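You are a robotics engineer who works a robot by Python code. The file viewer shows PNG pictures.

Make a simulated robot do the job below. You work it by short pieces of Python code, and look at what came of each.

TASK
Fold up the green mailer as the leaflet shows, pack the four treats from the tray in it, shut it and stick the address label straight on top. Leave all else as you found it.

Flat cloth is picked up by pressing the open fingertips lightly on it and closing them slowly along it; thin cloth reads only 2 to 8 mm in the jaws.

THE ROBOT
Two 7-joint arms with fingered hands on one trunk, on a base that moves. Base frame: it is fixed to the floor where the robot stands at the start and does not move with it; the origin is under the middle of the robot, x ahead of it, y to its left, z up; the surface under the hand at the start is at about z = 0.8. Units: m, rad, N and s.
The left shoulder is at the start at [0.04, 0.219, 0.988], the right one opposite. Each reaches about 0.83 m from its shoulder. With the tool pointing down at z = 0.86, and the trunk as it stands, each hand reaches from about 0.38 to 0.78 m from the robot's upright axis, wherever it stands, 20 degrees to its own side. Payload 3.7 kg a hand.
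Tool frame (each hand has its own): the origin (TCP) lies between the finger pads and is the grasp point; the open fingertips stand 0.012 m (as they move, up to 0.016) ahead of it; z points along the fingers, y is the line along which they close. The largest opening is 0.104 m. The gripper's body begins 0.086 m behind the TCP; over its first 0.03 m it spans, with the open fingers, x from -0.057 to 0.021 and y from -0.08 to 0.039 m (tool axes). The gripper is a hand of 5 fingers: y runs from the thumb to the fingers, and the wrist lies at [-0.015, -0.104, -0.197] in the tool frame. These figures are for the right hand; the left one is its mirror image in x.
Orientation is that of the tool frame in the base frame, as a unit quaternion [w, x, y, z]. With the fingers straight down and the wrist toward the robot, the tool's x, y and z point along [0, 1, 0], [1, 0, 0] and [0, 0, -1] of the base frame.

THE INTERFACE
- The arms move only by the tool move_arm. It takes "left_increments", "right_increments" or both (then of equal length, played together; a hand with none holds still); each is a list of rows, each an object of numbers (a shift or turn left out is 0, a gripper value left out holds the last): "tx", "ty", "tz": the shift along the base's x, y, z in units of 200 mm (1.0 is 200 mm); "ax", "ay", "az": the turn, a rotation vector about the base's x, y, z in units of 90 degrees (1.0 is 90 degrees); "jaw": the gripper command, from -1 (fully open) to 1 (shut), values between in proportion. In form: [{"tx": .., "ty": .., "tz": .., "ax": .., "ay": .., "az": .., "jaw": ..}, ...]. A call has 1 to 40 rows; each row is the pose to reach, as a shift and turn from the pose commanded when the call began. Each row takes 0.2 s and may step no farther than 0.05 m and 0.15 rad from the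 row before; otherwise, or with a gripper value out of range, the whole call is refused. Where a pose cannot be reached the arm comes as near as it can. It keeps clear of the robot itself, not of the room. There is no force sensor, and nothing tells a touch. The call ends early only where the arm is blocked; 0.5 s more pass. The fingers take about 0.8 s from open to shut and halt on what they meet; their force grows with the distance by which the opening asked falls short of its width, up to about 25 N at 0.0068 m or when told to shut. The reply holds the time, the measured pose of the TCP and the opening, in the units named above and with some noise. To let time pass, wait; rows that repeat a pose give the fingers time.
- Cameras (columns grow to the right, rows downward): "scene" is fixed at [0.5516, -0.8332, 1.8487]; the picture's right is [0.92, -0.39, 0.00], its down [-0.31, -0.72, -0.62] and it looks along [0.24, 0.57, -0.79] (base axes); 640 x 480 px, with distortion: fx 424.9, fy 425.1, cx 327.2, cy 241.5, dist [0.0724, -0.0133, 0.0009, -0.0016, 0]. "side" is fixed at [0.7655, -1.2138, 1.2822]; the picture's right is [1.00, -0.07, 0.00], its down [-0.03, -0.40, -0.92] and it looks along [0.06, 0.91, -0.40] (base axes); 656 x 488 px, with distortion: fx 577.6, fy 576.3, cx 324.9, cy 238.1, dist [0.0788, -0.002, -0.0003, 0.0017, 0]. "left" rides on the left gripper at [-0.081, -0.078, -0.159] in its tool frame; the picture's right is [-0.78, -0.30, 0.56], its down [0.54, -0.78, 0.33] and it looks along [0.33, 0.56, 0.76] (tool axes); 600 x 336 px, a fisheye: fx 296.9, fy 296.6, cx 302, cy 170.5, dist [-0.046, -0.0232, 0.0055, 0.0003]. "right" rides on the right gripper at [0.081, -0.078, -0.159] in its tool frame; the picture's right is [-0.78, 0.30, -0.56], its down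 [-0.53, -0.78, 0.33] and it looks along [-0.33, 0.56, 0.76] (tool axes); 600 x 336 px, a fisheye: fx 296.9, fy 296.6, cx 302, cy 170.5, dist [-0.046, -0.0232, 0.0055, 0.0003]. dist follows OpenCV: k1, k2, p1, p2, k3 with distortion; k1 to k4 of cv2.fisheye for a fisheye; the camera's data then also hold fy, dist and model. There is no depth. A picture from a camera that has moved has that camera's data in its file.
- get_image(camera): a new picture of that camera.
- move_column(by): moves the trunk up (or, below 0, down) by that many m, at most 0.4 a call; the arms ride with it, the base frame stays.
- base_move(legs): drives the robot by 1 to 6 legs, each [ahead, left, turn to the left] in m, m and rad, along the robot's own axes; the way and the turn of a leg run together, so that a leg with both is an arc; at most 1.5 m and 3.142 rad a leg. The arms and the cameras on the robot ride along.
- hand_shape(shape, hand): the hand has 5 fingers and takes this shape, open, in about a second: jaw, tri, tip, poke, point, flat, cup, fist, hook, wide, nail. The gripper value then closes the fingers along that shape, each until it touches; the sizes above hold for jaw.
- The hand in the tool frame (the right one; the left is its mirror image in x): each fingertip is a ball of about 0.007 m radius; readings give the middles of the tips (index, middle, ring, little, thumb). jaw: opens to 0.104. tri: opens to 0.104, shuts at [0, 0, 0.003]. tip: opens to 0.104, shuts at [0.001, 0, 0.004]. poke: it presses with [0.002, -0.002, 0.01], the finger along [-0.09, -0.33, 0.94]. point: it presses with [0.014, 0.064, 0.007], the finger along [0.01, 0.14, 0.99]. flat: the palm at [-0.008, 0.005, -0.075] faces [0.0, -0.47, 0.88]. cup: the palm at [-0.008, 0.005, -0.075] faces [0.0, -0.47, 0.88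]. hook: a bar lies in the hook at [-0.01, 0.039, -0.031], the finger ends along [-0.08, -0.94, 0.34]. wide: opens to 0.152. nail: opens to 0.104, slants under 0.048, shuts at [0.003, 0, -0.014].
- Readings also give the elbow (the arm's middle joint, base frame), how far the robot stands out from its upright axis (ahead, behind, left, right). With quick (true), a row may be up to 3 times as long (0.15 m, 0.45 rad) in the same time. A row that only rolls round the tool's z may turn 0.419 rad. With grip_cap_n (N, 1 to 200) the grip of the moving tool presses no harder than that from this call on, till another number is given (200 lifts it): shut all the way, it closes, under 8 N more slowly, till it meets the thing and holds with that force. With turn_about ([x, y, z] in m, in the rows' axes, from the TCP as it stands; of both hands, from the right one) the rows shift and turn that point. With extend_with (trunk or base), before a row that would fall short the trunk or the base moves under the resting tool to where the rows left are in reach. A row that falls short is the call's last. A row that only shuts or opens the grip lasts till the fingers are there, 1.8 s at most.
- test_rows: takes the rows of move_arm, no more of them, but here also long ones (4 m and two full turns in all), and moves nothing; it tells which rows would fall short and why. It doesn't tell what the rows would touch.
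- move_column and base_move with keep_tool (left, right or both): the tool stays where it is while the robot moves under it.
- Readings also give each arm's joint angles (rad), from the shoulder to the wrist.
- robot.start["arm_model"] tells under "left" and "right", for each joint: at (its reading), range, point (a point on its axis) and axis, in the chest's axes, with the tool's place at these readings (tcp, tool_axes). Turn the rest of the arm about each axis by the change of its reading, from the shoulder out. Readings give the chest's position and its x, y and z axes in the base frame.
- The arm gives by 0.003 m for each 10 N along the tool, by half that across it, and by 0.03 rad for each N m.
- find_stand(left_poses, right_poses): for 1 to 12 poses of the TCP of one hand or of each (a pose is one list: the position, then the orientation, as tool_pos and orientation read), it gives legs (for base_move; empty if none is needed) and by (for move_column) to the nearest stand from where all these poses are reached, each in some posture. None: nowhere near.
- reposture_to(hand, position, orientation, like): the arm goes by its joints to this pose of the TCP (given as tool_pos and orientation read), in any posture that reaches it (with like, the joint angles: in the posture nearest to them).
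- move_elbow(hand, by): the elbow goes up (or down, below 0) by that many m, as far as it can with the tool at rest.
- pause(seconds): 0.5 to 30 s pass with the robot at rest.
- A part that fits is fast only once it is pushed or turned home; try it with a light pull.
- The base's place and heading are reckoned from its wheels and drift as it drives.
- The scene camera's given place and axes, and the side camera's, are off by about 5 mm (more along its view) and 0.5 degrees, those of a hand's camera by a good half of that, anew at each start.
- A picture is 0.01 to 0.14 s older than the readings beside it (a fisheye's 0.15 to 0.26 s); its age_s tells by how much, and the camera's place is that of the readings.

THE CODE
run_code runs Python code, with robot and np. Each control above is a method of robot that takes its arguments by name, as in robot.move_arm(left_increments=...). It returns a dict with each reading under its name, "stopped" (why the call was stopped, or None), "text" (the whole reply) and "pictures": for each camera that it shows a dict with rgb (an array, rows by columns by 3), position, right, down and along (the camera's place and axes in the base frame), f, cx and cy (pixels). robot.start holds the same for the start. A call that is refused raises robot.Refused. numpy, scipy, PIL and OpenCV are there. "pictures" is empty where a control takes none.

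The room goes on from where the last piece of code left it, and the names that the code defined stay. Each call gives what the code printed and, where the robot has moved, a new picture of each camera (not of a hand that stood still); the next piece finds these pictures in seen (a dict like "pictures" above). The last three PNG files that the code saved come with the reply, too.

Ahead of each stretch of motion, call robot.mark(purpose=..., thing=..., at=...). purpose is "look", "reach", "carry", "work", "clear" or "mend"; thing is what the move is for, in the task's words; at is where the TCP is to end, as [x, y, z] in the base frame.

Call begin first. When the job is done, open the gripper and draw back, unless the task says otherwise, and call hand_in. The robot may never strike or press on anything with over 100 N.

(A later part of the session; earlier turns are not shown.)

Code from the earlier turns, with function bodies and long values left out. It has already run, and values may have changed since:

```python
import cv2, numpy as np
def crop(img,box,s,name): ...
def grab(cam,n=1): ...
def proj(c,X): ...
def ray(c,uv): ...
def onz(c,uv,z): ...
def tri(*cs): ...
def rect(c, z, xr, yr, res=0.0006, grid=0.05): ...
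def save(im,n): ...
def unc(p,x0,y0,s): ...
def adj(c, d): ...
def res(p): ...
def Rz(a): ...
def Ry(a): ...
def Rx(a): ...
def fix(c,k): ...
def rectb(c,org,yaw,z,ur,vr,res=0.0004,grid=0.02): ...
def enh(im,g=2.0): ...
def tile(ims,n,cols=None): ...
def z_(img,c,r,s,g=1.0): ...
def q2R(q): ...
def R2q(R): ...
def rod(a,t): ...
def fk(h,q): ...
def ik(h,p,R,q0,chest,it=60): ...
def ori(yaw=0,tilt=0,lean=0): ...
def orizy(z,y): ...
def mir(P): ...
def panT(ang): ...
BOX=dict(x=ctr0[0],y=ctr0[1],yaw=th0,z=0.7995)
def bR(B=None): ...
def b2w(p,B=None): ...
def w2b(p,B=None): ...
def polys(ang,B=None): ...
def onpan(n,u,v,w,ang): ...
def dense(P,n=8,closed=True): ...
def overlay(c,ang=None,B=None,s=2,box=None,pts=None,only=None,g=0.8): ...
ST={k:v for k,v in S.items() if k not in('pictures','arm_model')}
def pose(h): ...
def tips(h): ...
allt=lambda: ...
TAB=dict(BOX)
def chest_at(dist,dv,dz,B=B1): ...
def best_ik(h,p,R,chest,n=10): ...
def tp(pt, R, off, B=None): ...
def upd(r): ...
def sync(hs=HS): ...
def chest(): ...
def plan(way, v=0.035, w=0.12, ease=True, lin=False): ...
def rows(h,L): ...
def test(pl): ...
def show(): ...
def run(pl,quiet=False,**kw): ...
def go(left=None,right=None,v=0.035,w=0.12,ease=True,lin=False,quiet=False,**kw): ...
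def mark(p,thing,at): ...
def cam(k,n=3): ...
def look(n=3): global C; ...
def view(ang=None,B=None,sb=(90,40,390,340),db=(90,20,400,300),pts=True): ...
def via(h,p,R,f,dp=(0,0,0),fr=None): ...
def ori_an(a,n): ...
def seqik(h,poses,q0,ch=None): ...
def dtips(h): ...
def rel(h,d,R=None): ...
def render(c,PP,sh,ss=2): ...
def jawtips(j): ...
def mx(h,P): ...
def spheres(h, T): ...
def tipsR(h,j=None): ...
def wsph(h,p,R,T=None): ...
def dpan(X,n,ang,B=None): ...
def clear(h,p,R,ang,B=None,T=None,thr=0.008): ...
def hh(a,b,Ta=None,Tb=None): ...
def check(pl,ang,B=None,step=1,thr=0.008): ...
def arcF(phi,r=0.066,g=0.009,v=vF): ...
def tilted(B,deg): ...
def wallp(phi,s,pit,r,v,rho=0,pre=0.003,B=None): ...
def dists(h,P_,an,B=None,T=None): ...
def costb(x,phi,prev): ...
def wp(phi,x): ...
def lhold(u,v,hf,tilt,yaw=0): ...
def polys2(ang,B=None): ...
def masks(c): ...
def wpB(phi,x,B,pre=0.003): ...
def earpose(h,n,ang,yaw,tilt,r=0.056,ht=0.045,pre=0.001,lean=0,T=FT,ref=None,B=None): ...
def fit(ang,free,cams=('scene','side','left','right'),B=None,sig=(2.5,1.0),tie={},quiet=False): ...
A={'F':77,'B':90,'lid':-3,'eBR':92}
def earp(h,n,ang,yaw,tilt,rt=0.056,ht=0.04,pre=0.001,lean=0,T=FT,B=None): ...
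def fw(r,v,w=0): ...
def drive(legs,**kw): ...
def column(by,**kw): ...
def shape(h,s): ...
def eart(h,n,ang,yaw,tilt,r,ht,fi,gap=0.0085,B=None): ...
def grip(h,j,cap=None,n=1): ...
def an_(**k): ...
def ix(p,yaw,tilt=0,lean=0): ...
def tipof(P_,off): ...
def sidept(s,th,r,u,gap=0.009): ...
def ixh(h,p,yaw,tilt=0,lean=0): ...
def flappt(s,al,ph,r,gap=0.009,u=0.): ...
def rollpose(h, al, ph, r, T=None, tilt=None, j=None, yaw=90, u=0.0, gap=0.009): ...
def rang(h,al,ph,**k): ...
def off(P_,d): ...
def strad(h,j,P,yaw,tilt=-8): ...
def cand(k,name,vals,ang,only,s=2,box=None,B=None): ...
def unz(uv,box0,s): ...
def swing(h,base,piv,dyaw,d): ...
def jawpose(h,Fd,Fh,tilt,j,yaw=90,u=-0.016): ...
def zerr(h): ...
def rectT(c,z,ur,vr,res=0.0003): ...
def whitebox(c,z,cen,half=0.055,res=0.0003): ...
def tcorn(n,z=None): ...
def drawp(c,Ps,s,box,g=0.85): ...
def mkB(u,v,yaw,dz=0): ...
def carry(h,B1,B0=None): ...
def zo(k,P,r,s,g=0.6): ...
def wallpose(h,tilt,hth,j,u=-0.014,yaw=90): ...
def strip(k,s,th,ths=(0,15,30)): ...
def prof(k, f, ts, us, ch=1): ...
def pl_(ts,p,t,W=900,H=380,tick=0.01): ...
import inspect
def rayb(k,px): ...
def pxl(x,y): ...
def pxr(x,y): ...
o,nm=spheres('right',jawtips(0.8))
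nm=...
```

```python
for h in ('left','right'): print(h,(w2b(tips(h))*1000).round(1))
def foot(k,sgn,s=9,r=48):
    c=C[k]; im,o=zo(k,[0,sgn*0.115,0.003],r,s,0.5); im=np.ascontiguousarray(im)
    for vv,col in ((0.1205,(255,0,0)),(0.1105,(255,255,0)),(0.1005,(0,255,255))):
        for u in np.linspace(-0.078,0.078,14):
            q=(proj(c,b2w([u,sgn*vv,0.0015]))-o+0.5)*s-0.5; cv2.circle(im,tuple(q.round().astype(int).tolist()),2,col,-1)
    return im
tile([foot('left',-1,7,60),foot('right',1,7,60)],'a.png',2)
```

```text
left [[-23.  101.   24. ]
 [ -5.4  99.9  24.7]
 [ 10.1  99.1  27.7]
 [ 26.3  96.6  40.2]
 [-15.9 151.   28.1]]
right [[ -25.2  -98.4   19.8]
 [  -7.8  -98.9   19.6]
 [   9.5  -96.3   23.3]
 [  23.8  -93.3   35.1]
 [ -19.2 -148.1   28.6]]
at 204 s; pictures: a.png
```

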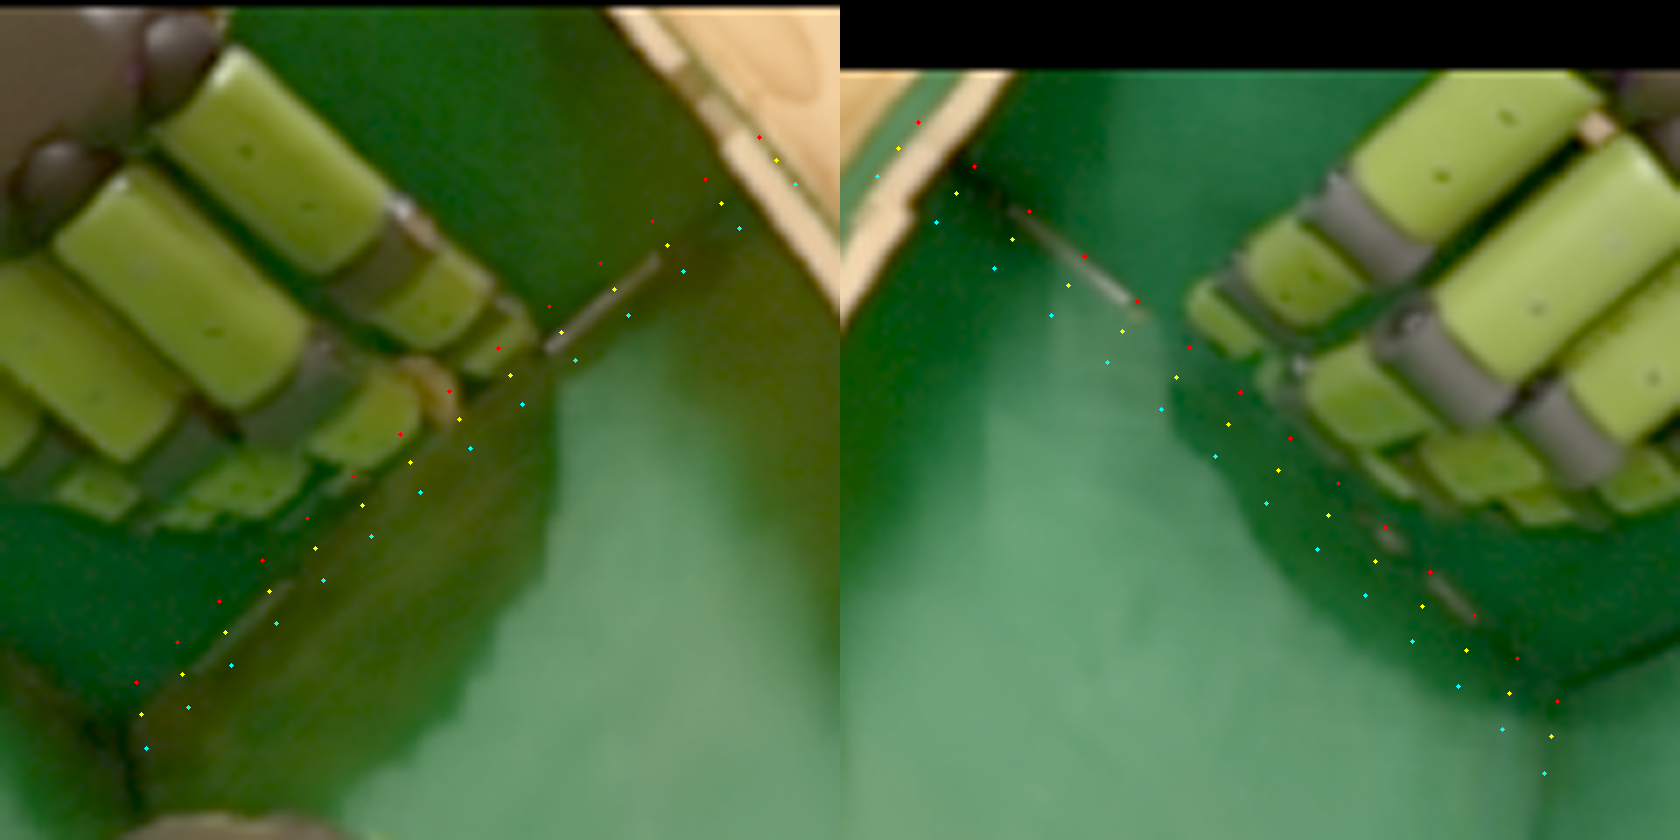

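```python
from scipy.ndimage import map_coordinates as mc
def samp(c,X):
    uv=proj(c,X.reshape(-1,3)); im=c['rgb'].astype(float)
    return np.stack([mc(im[...,i],[uv[:,1],uv[:,0]],order=1) for i in range(3)],-1).reshape(X.shape[:-1]+(3,))
def tabv(k='left',sgn=-1,us=(-0.055,-0.034)):
    vs=np.arange(0.095,0.132,0.00025); U=np.linspace(*us,12)
    X=np.array([[b2w([u,sgn*v,0.0015]) for u in U] for v in vs]); S=samp(C[k],X).mean(1)
    f=S[:,0]-0.5*S[:,1]; f=f-np.convolve(np.pad(f,20,'edge'),np.ones(41)/41,'valid'); i=f.argmax(); return round(vs[i]*1000,1),round(f[i],1)
def strip(us=(0.052,0.068)):
    hs=np.arange(0.070,0.098,0.001); U=np.linspace(*us,8)
    X=np.array([[b2w([u,-0.130,h]) for u in U] for h in hs]); return samp(C['side'],X).mean(1)
def report(n=3):
    look(n); print('tabs',tabv(),tabv(us=(0.034,0.055)),'left ref',tabv('right',1),'zerr %.1f'%(zerr('right')*1000),'gap',ST['right_finger_gap'],'tips h',(w2b(tips('right'))[:,2]*1000).round(1))
    print(' back G',strip()[:,1].round().astype(int)); print(' frnt G',strip((-0.072,-0.052))[:,1].round().astype(int))
report()
P1=wallpose('right',7,0.019,0.55,u=-0.018)
pl=plan({'right':[P1]},v=0.01,w=0.08); print(len(pl['right']),test(pl)['text'][:200])
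mark('mend','right inner flap of the mailer',P1[0])
run(pl,grip_cap_n=20)
grip('right',1.0,cap=20)
report()
tile([foot('left',-1,7,60),z_(C['side']['rgb'],(212,215),60,7,0.55)],'a.png',2)
```

```text
tabs (np.float64(108.8), np.float64(4.8)) (np.float64(107.5), np.float64(1.8)) left ref (np.float64(118.0), np.float64(7.7)) zerr -0.2 gap 0.0375 tips h [19.8 19.6 23.3 35.1 28.6]
 back G [57 57 57 57 56 55 54 53 52 51 50 49 47 45 45 44 43 42 37 32 31 29 29 28 28 29 29 29]
 frnt G [64 64 64 63 63 62 61 61 61 65 75 83 87 89 90 88 82 63 40 24 15 12 11 11 13 15 16 17]
TEST 5 rows: every row is in reach
right fingertips at the last pose, as now bent (base frame): [[0.591, -0.169, 0.825], [0.608, -0.166, 0.825], [0.624, -0.163, 0.829], [0.638, -0.161, 0.841], [0.604, -0.218, 0.819]]
5 every row is in reach
right fingertips at the last pose, as now bent (base frame): [[0.591, -0.169, 0.825], [0.608, -0.166, 0.825], [0.624, -0.163, 0.829], [0.638, -0.161, 0.841], [0.604, -0.218, 0.81
left box [-16.7666 125.4276  30.3   ] err mm [ 0.1225 -1.2328 -0.0574] rot [-0.12  0.15 -0.17] gap 0.034 q [ 1.05  0.25 -0.87  0.97  1.37 -1.41 -1.11] elbowT [-0.3    0.136  0.215]
right box [ -17.9013 -126.3585   25.2   ] err mm [ 0.0987 -1.1019  1.7356] rot [-0.   -0.16  0.1 ] gap 0.0203 q [ 1.49  0.57 -2.03  0.92 -0.44  1.06  1.45] elbowT [-0.303 -0.525  0.328]
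t 205.9 chest [0.017, -0.0895, 1.1609]
right gap 0.0137
tabs (np.float64(118.8), np.float64(4.5)) (np.float64(119.3), np.float64(2.0)) left ref (np.float64(119.8), np.float64(3.0)) zerr 0.1 gap 0.0137 tips h [21.4 21.6 25.  37.3 22.1]
 back G [58 57 57 56 56 55 54 54 53 52 51 51 53 56 60 63 65 65 62 56 41 29 25 23 23 23 23 23]
 frnt G [67 67 67 66 66 66 65 64 64 62 61 61 64 70 78 83 85 86 84 73 52 33 22 18 17 16 18 20]
at 207 s; pictures: scene, right, side, a.png
```

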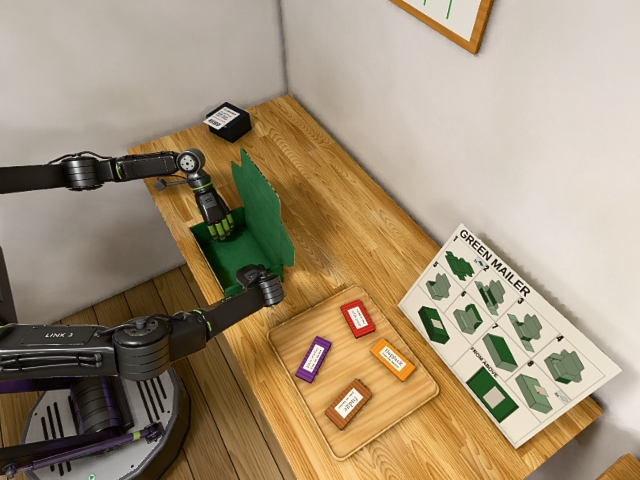

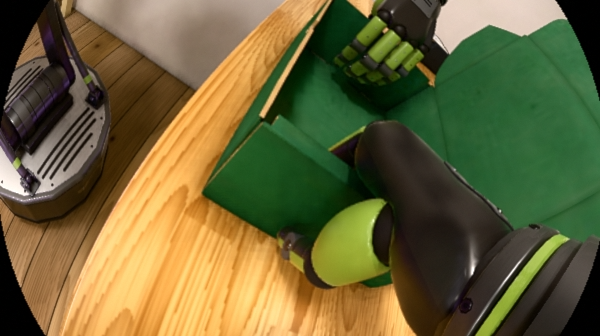

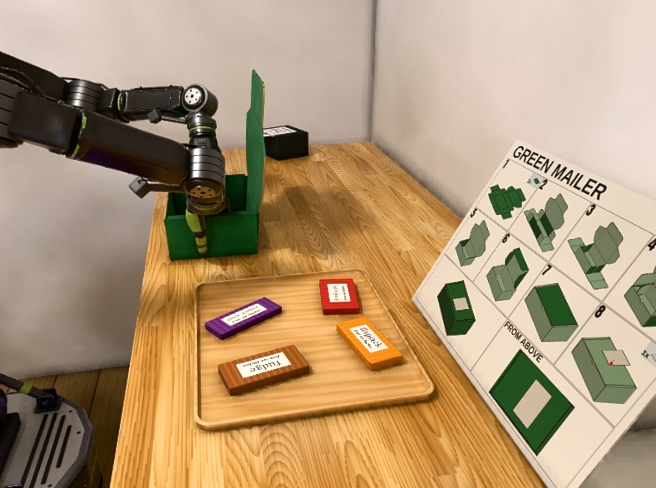

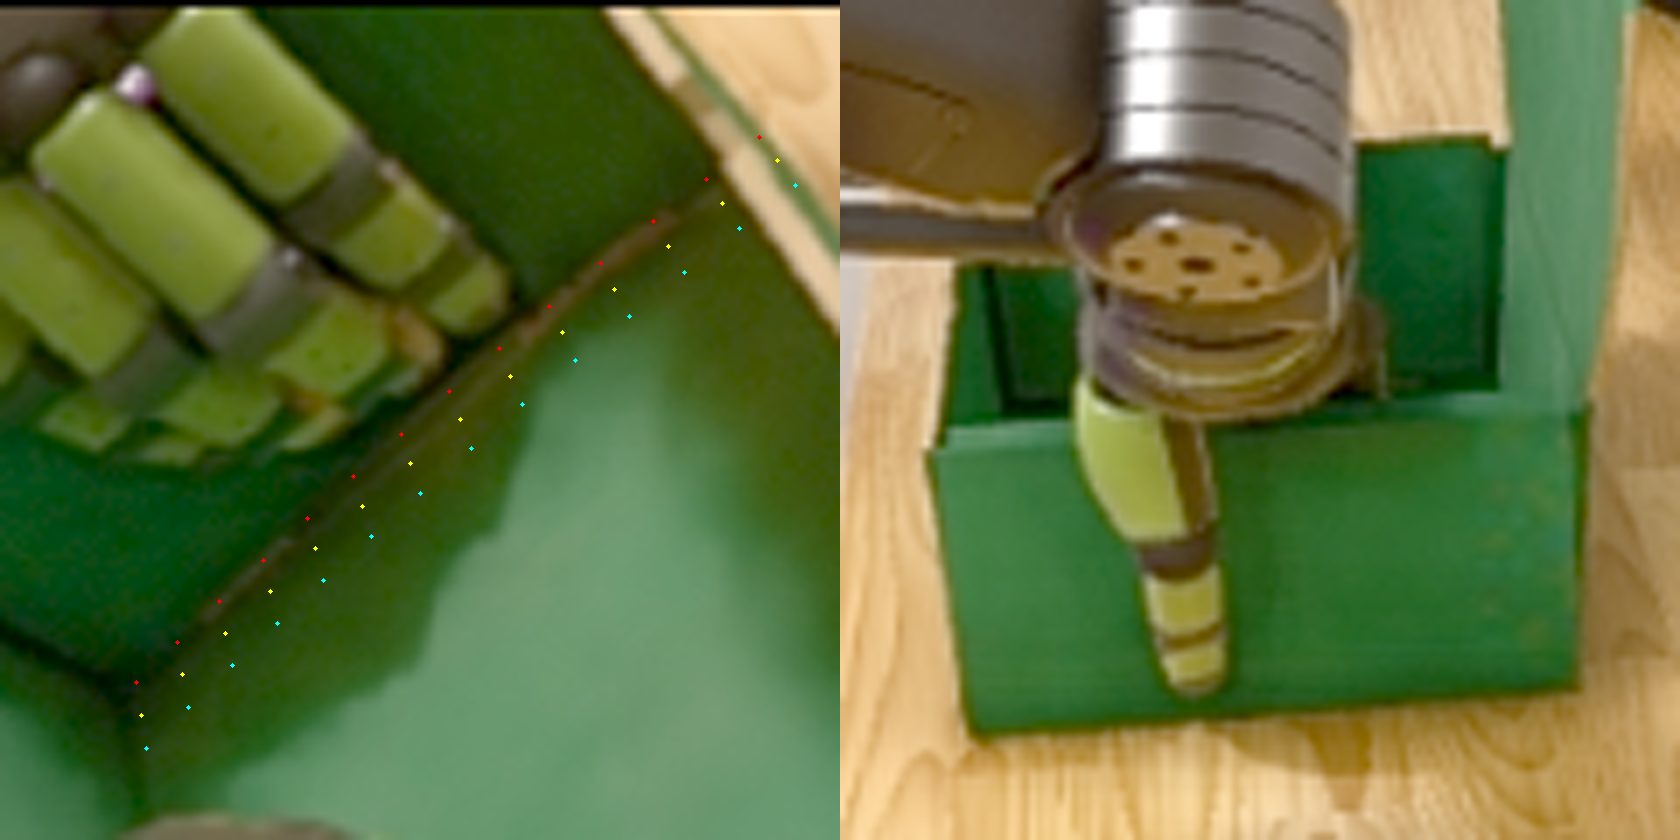

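```python
look(6)
a=z_(C['right']['rgb'],(260,150),70,7,0.55)
b=z_(C['left']['rgb'],(225,70),70,7,0.45)
tile([a,b],'a.png',2)
def vprof(us,h0=-0.012,h1=0.008,v=-0.130):
    hs=np.arange(h0,h1,0.001); U=np.linspace(*us,8)
    X=np.array([[b2w([u,v,h]) for u in U] for h in hs]); return samp(C['side'],X).mean(1)
print(vprof((-0.07,-0.05))[:,0].round()); print(vprof((0.05,0.07))[:,0].round())
show(); print((w2b(tips('right'))*1000).round(1)); print(ST['right_fingertips'])
```

```text
[185. 175. 164. 156. 151. 146. 140. 131. 120. 105.  84.  60.  38.  25.  17.  13.  11.  10.  10.  11.]
[113. 109. 105. 100.  95.  90.  83.  76.  68.  56.  42.  29.  18.  11.   8.   6.   6.   6.   6.   6.]
left box [-16.5122 125.0881  30.2   ] err mm [ 0.3769 -1.5723 -0.1574] rot [-0.12  0.15 -0.17] gap 0.034 q [ 1.05  0.25 -0.87  0.97  1.37 -1.41 -1.11] elbowT [-0.299  0.135  0.216]
right box [ -18.3679 -126.0895   23.6   ] err mm [-0.3679 -0.833   0.1356] rot [-0.1  -0.05  0.35] gap 0.0137 q [ 1.49  0.57 -2.03  0.91 -0.44  1.06  1.45] elbowT [-0.303 -0.525  0.328]
t 206.8 chest [0.0173, -0.0895, 1.1609]
[[ -24.  -114.8   21.4]
 [  -7.2 -113.6   21.6]
 [   8.9 -113.8   25. ]
 [  22.8 -113.9   37.3]
 [ -17.6 -132.8   22.1]]
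[[0.0056, 0.011, 0.0035], [-0.0112, 0.0121, 0.0035], [-0.0273, 0.0122, 0.0001], [-0.0413, 0.0135, -0.0121], [-0.0007, -0.0068, 0.0007]]
at 207 s; pictures: a.png
```

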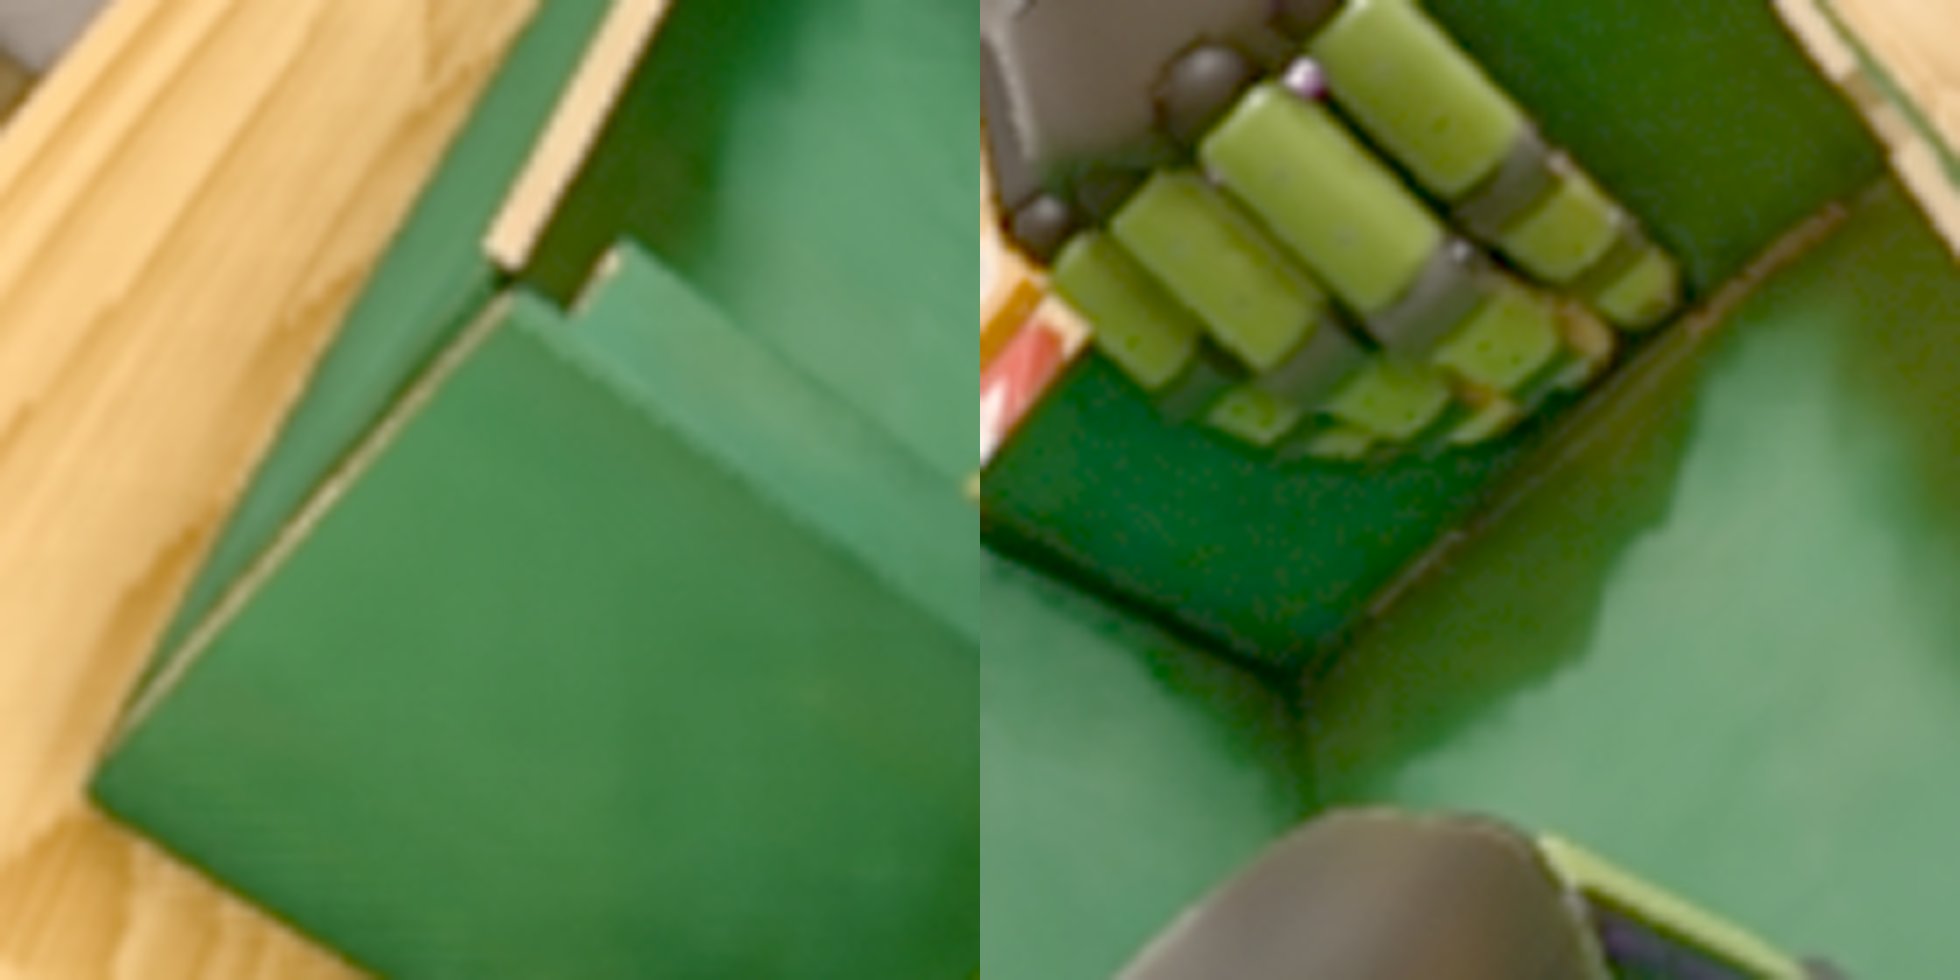

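```python
mark('mend','rim of the right inner flap of the mailer',rel('right',(0,0,-0.02))[0])
go(right=[rel('right',(0,0,-0.011))],v=0.004,grip_cap_n=8)
report()
print(vprof((-0.07,-0.05))[:,0].round())
tile([foot('left',-1,7,60),z_(C['side']['rgb'],(212,215),60,7,0.55)],'a.png',2)
```

```text
left box [-16.6395 124.9043  30.2   ] err mm [ 0.2495 -1.7561 -0.1574] rot [-0.12  0.15 -0.17] gap 0.034 q [ 1.05  0.25 -0.87  0.96  1.38 -1.41 -1.11] elbowT [-0.298  0.133  0.217]
right box [ -16.9111 -125.7932   16.7   ] err mm [ 1.0889 -0.5367  4.2356] rot [ 0.12 -0.17  0.11] gap 0.0122 q [ 1.47  0.56 -2.02  0.88 -0.43  1.06  1.44] elbowT [-0.297 -0.517  0.325]
t 208.1 chest [0.0173, -0.0906, 1.1596]
tabs (np.float64(117.8), np.float64(2.9)) (np.float64(121.5), np.float64(2.4)) left ref (np.float64(113.8), np.float64(1.6)) zerr 4.2 gap 0.0122 tips h [14.6 14.8 18.2 31.4 14.6]
 back G [55 54 54 53 53 52 51 51 50 50 51 54 62 68 70 71 69 62 45 30 25 22 21 21 21 22 22 23]
 frnt G [67 67 67 67 66 66 65 64 63 62 62 64 69 77 83 86 86 85 76 56 37 28 25 25 25 25 25 25]
[187. 177. 167. 160. 156. 151. 147. 140. 126. 106.  80.  52.  32.  21.  16.  13.  11.  11.  11.  11.]
at 208 s; pictures: scene, right, side, a.png
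```

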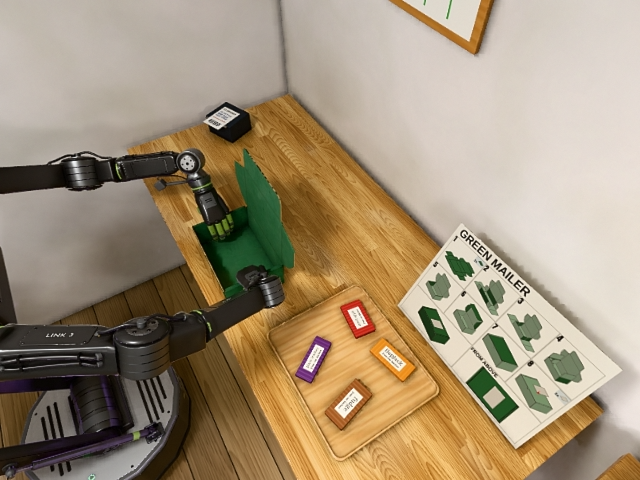

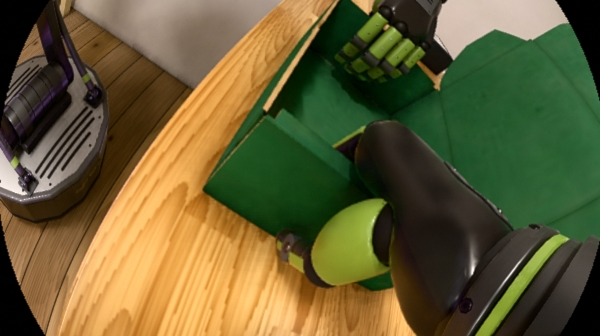

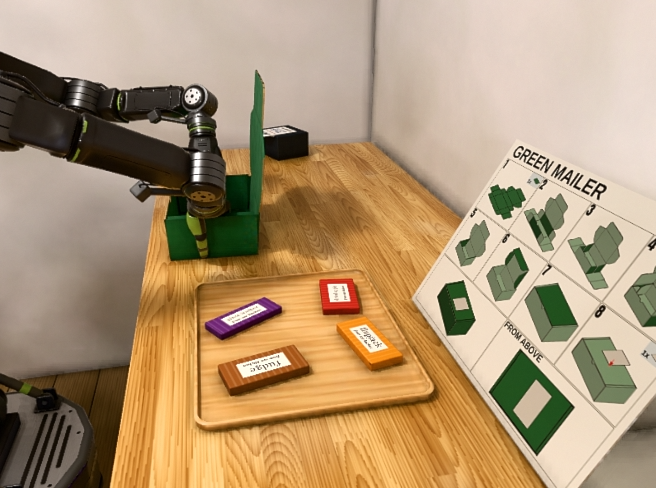

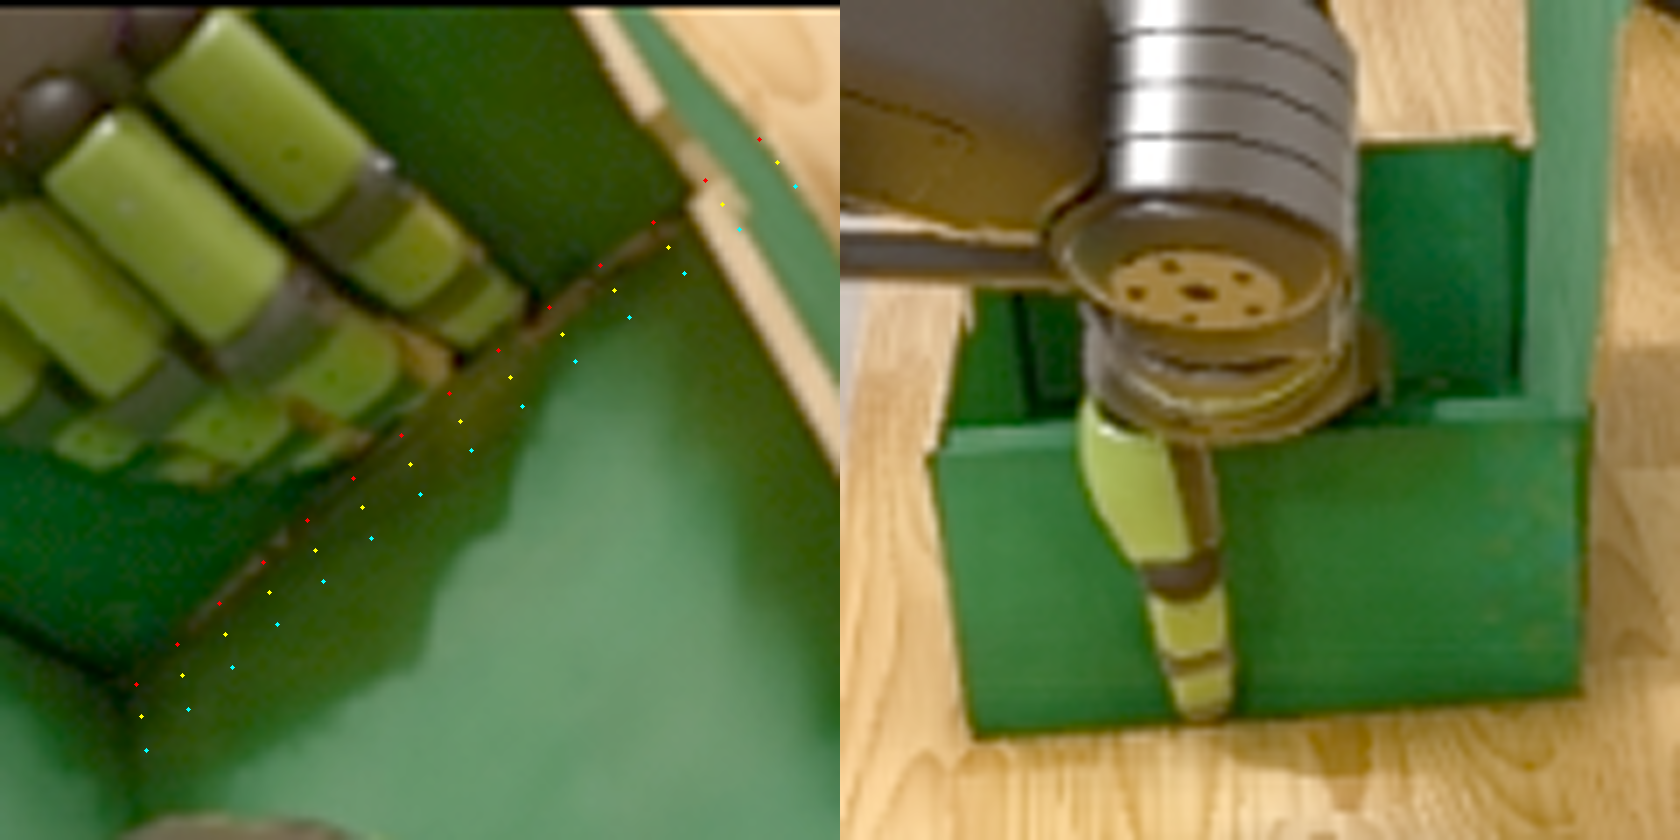

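```python
go(right=[rel('right',(0,0,-0.008))],v=0.004)
report()
print(vprof((-0.07,-0.05))[:,0].round())
tile([foot('left',-1,7,60),z_(C['side']['rgb'],(212,215),60,7,0.55)],'a.png',2)
```

```text
left box [-17.4169 125.8239  31.6   ] err mm [-0.5279 -0.8365  1.2426] rot [-0.12  0.15 -0.17] gap 0.034 q [ 1.05  0.25 -0.87  0.96  1.37 -1.41 -1.11] elbowT [-0.298  0.133  0.217]
right box [ -17.6324 -125.8919   12.1   ] err mm [ 0.3676 -0.6354  7.6356] rot [ 0.1  -0.28 -0.02] gap 0.0122 q [ 1.46  0.55 -2.02  0.87 -0.43  1.06  1.43] elbowT [-0.3   -0.519  0.318]
t 209.0 chest [0.0158, -0.0899, 1.1603]
tabs (np.float64(118.8), np.float64(3.3)) (np.float64(122.5), np.float64(1.8)) left ref (np.float64(117.0), np.float64(1.6)) zerr 7.6 gap 0.0122 tips h [10.  10.5 13.6 26.8 10. ]
 back G [52 52 52 52 52 51 51 51 50 50 52 56 62 68 70 71 69 62 45 30 26 23 22 21 22 23 24 24]
 frnt G [66 66 66 65 65 64 63 63 62 61 60 62 67 75 80 83 84 82 74 54 36 28 26 25 25 24 25 25]
[188. 178. 168. 161. 157. 153. 149. 141. 127. 107.  80.  52.  32.  21.  16.  13.  11.  11.  11.  12.]
at 209 s; pictures: scene, right, side, a.png
```

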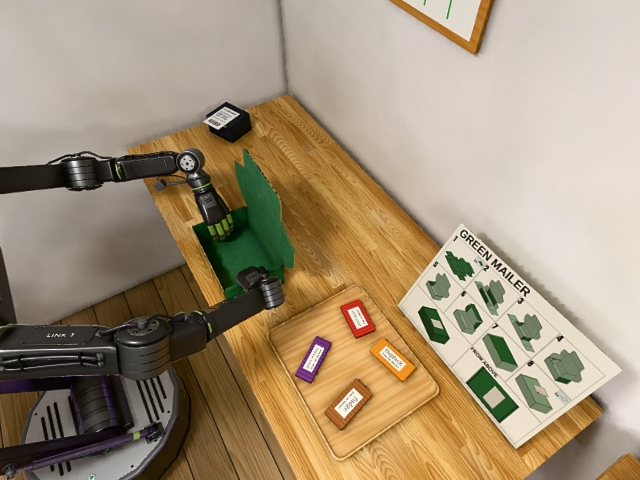

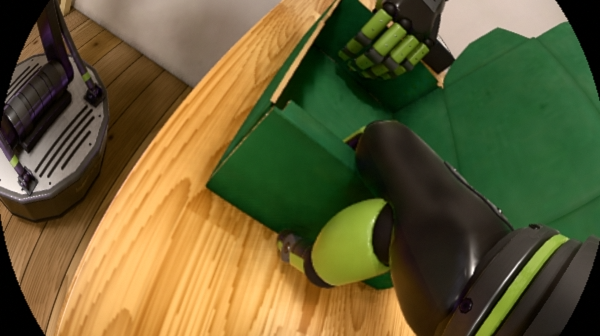

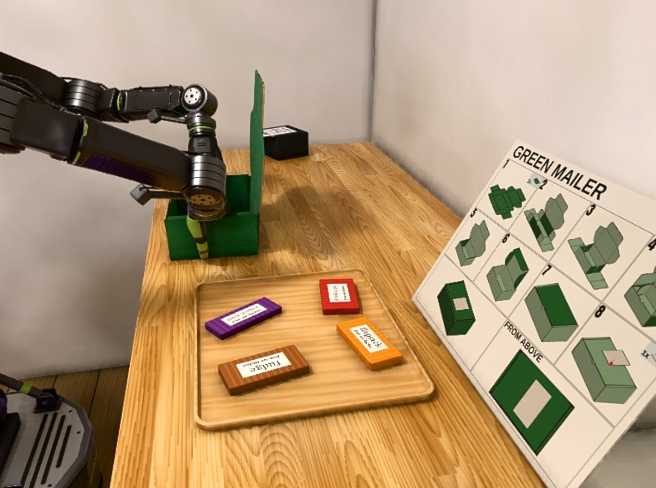

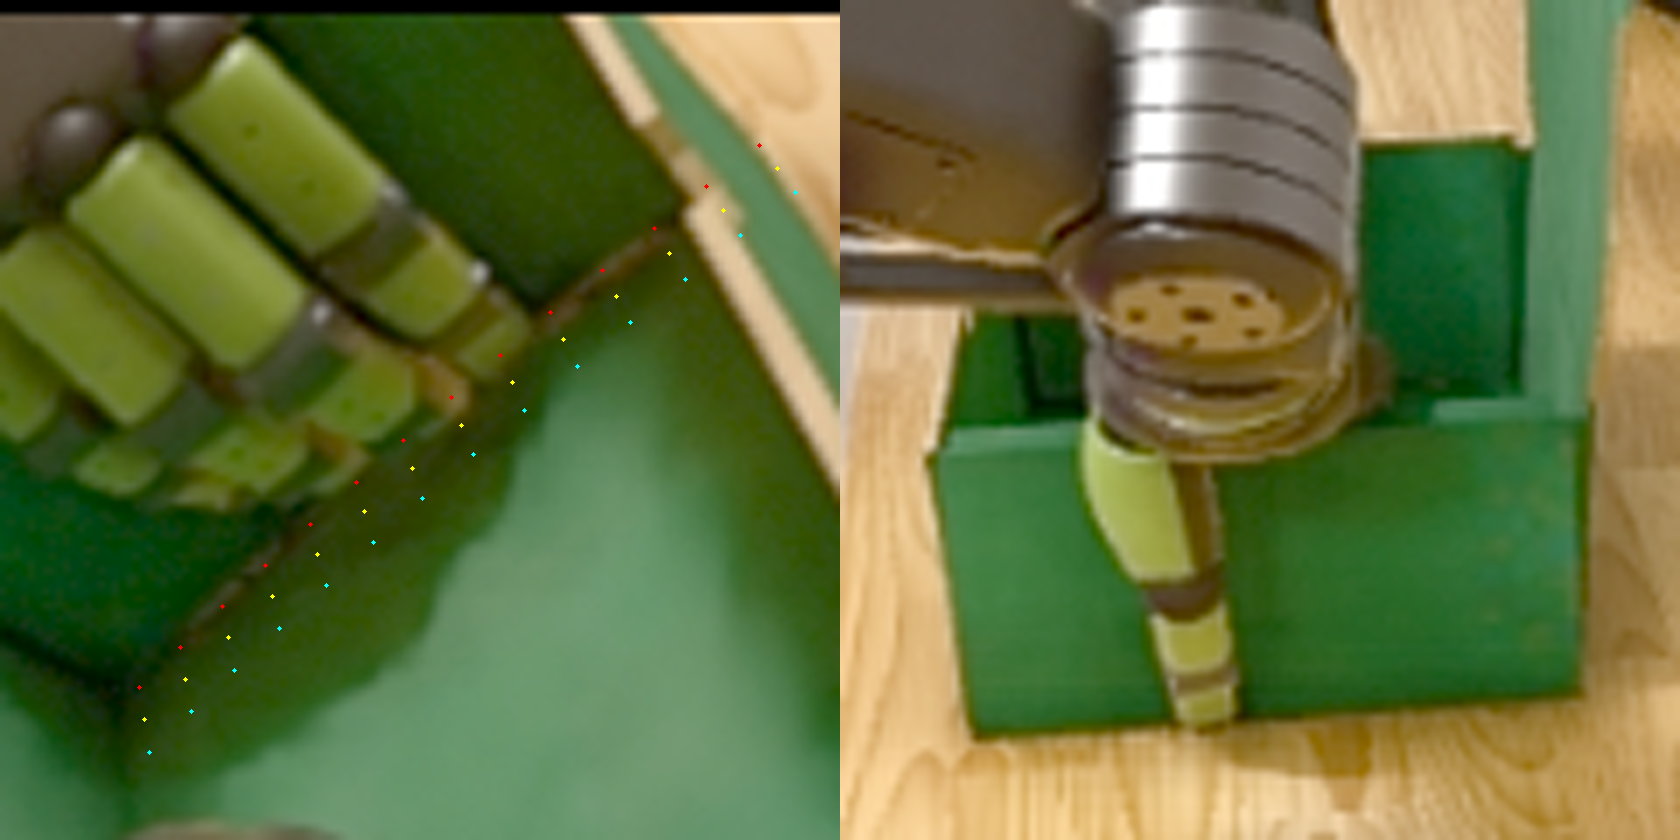

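```python
look(8)
a=z_(C['right']['rgb'],(310,140),80,6,0.5)
b=z_(C['side']['rgb'],(212,222),40,12,0.4)
c_=z_(C['scene']['rgb'],(250,280),40,12,0.45)
d=z_(C['left']['rgb'],(205,60),80,6,0.4)
tile([a,b,c_,d],'a.png',2)
print(ST['right_fingertips']); print(ST['text'][-900:])
```

```text
[[0.0056, 0.011, 0.0035], [-0.011, 0.0115, 0.0031], [-0.0273, 0.0122, 0.0001], [-0.0424, 0.0148, -0.0128], [0.0, -0.0091, 0.001]]
.0261, 0.001], [0.0431, 0.0278, -0.0116], [0.0005, -0.0256, 0.0033]]
left_joint angles: [1.052, 0.251, -0.867, 0.962, 1.374, -1.407, -1.112]
left_elbow: [0.2877, 0.2348, 1.0188]
right_tool_pos: [0.6013, -0.192, 0.8136]
right_orientation: [-0.002, -0.071, 0.996, 0.062]
right_finger_gap: 0.0122
right_shape: jaw
right_fingertips: [[0.0056, 0.011, 0.0035], [-0.011, 0.0115, 0.0031], [-0.0273, 0.0122, 0.0001], [-0.0424, 0.0148, -0.0128], [0.0, -0.0091, 0.001]]
right_joint angles: [1.456, 0.548, -2.019, 0.866, -0.431, 1.059, 1.426]
right_elbow: [0.3798, -0.4101, 1.1193]
right joints allow a turn about the tool's z of: [0.873, -0.349]
trunk travel left (down, up): [-0.397, 0.074]
robot x, y, heading: [0.0177, -0.0914, 0.146]
stands out: [0.633, 0.345, 0.361, 0.442]
chest position: [0.0158, -0.0899, 1.1603]
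chest axes: [[0.9894, 0.1453, -0.0017], [-0.1453, 0.9894, 0.0005], [0.0018, -0.0003, 1.0]]
at 209 s; pictures: a.png
```

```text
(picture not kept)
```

```python
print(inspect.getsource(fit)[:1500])
a,b=fit(A,[],['left','right','scene','side'],mkB(-0.0314+0.006,-0.2093+0.005,-3),3)
print(a,b, w2b(b[:3],TAB) if len(b)>=3 else b, TAB, BOX)
tile([overlay(C['left'],A,b,s=2,box=(100,0,500,260)),overlay(C['right'],A,b,s=2,box=(120,0,520,260))],'a.png',2)
```

```text
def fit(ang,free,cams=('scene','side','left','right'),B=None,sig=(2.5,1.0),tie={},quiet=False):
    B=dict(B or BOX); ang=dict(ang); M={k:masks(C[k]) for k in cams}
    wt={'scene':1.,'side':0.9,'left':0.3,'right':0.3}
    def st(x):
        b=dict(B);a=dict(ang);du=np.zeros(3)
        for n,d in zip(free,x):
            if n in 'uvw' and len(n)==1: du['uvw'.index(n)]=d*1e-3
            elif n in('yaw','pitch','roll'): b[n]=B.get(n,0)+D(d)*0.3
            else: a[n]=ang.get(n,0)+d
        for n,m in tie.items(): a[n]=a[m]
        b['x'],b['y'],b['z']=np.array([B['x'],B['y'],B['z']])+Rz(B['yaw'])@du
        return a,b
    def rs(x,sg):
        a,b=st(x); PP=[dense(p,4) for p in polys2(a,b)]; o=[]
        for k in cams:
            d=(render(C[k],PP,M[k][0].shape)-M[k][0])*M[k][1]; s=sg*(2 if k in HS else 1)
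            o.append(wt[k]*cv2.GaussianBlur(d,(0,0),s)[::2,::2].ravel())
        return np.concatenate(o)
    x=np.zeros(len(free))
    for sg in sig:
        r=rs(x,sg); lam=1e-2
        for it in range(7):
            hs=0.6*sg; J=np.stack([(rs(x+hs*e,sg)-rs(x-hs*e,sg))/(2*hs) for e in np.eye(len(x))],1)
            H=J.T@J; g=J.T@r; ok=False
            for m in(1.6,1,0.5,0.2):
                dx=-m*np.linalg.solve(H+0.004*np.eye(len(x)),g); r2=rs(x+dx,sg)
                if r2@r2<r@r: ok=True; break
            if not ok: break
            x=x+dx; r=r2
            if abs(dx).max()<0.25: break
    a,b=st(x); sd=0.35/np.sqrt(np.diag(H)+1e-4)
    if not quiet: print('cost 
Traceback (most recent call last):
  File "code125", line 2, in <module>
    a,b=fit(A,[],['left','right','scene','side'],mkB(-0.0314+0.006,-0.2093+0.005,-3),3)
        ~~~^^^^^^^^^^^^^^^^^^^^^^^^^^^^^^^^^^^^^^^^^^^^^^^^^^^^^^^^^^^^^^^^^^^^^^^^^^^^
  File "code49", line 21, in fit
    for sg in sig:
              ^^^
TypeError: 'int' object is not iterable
at 209 s; pictures: none, as the robot has not moved
```

```python
a,b=fit(A,['u','v','yaw'],('left','right','scene','side'),mkB(-0.0314+0.006,-0.2093+0.005,-3))
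def tb(b): return (w2b([b['x'],b['y'],b['z']],TAB)*1000).round(1), round(np.degrees(b['yaw']-TAB['yaw']),2)
print(tb(b))
tile([overlay(C['left'],A,b,s=2,box=(100,0,500,260)),overlay(C['right'],A,b,s=2,box=(120,0,520,260)),overlay(C['scene'],A,b,s=4,box=(150,160,350,320)),overlay(C['side'],A,b,s=4,box=(120,120,320,280))],'a.png',2)
```

```text
cost 128 {} T mm [ -25.6 -208.2    0. ] yaw -2.74 pitch 0.0 roll 0.0
(array([ -25.6, -208.2,    0. ]), np.float64(-2.74))
at 209 s; pictures: a.png
```

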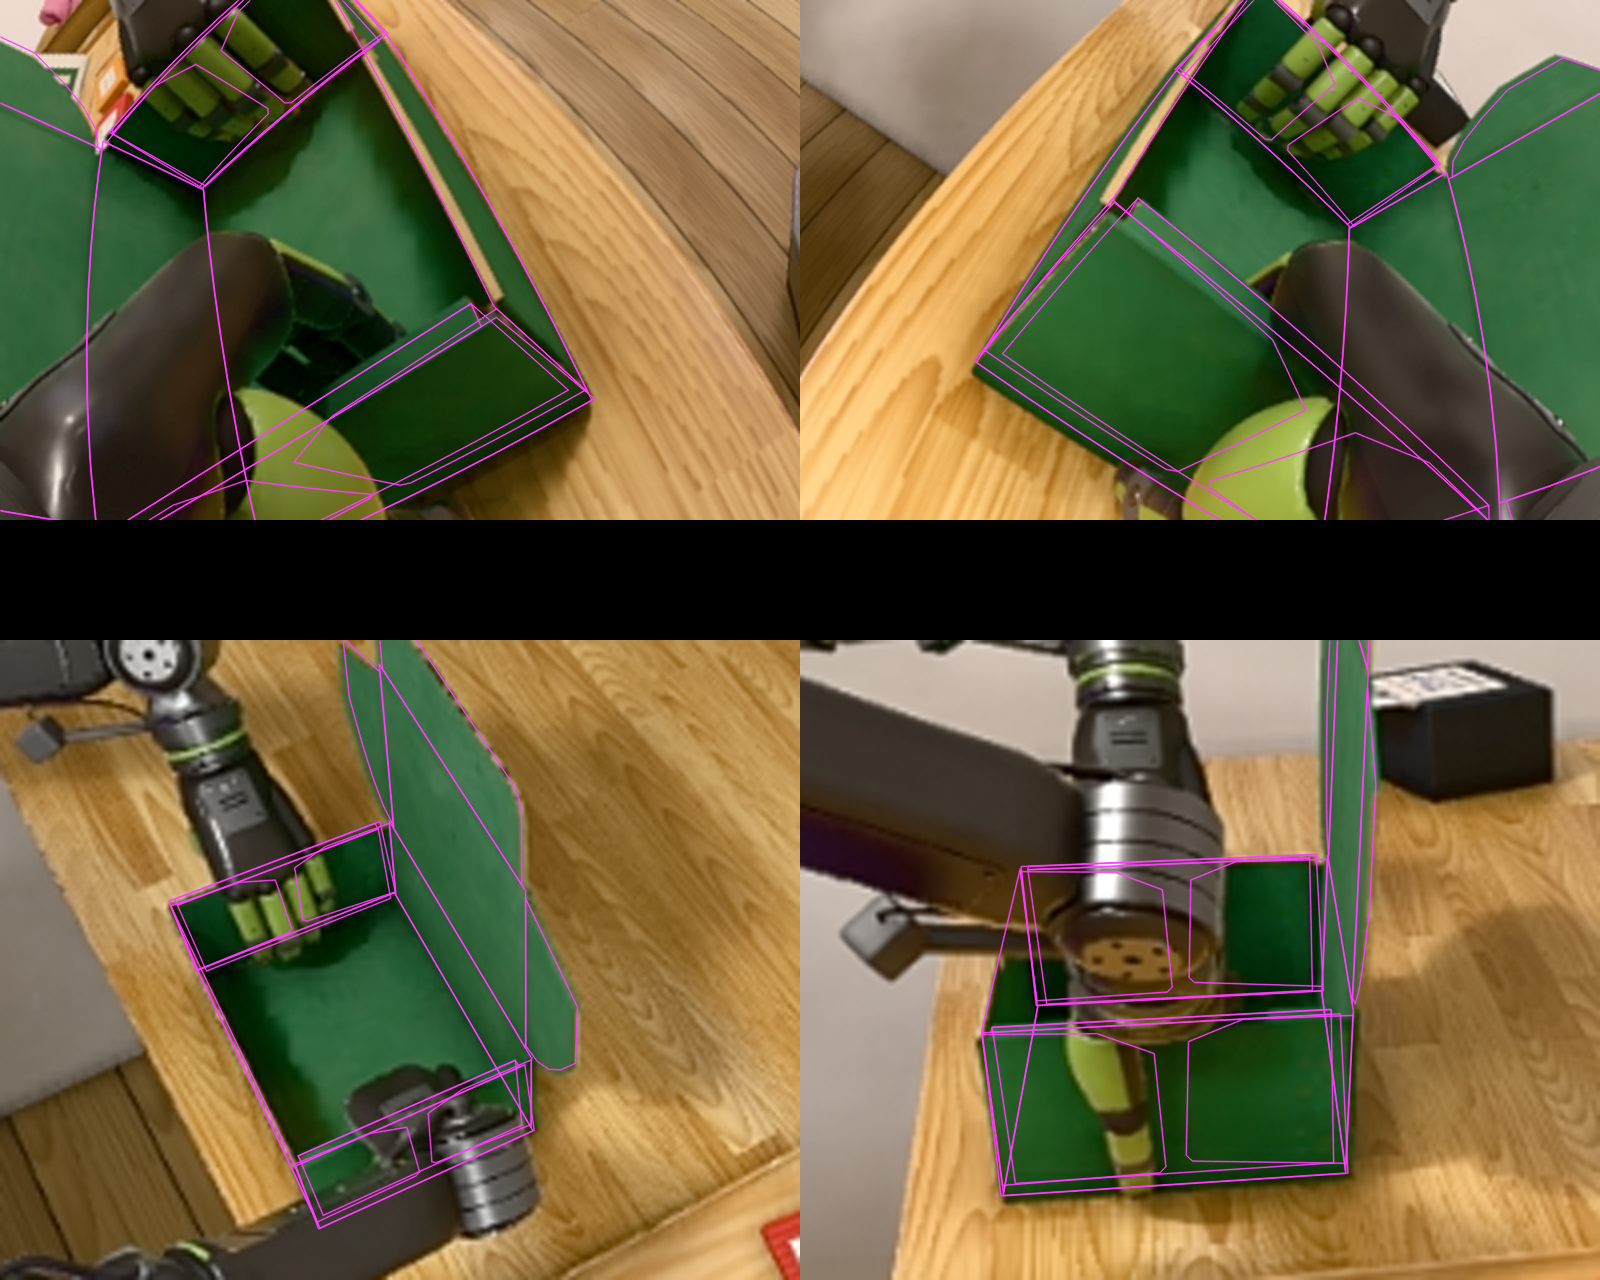

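```python
BOX=b
mark('mend','right inner flap of the mailer',rel('right',(0,0,0.010))[0])
pl={'right':[rel('right',(0,0,0.002))+(0.7,),rel('right',(0,0,0.007))+(0.62,),rel('right',(0,0,0.011))+(0.5,),rel('right',(0,0,0.012))+(0.38,)]}
run(pl)
report(5)
tile([foot('left',-1,7,60),z_(C['side']['rgb'],(212,215),60,7,0.55),z_(C['right']['rgb'],(310,140),70,6,0.5),foot('right',1,7,60)],'a.png',2)
print((w2b(tips('right'))*1000).round(1))
```

```text
left box [-28.4342 122.9792  31.4   ] err mm [-0.241  -1.386   1.0426] rot [-0.12  0.15 -0.17] gap 0.034 q [ 1.05  0.25 -0.87  0.97  1.37 -1.41 -1.11] elbowT [-0.301  0.135  0.216]
right box [ -17.4721 -128.7102   17.5   ] err mm [ 0.7247 -1.3544  1.0356] rot [-0.11 -0.16  0.1 ] gap 0.036 q [ 1.48  0.56 -2.03  0.9  -0.44  1.06  1.44] elbowT [-0.298 -0.523  0.324]
t 210.2 chest [0.0172, -0.0903, 1.1602]
tabs (np.float64(118.8), np.float64(5.8)) (np.float64(116.8), np.float64(2.2)) left ref (np.float64(109.8), np.float64(4.1)) zerr 1.0 gap 0.036 tips h [17.8 17.3 19.8 33.4 12.1]
 back G [57 56 55 55 54 54 56 59 62 65 68 69 69 67 60 50 43 36 34 32 30 28 26 23 23 23 23 22]
 frnt G [59 59 58 58 59 64 70 75 78 79 81 79 73 59 42 30 23 20 19 19 18 19 20 21 21 21 21 21]
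[[ -24.  -102.5   17.8]
 [  -7.8 -104.9   17.3]
 [   9.2 -104.8   19.8]
 [  23.2 -103.6   33.4]
 [ -16.3 -155.    12.1]]
at 210 s; pictures: scene, right, side, a.png
```

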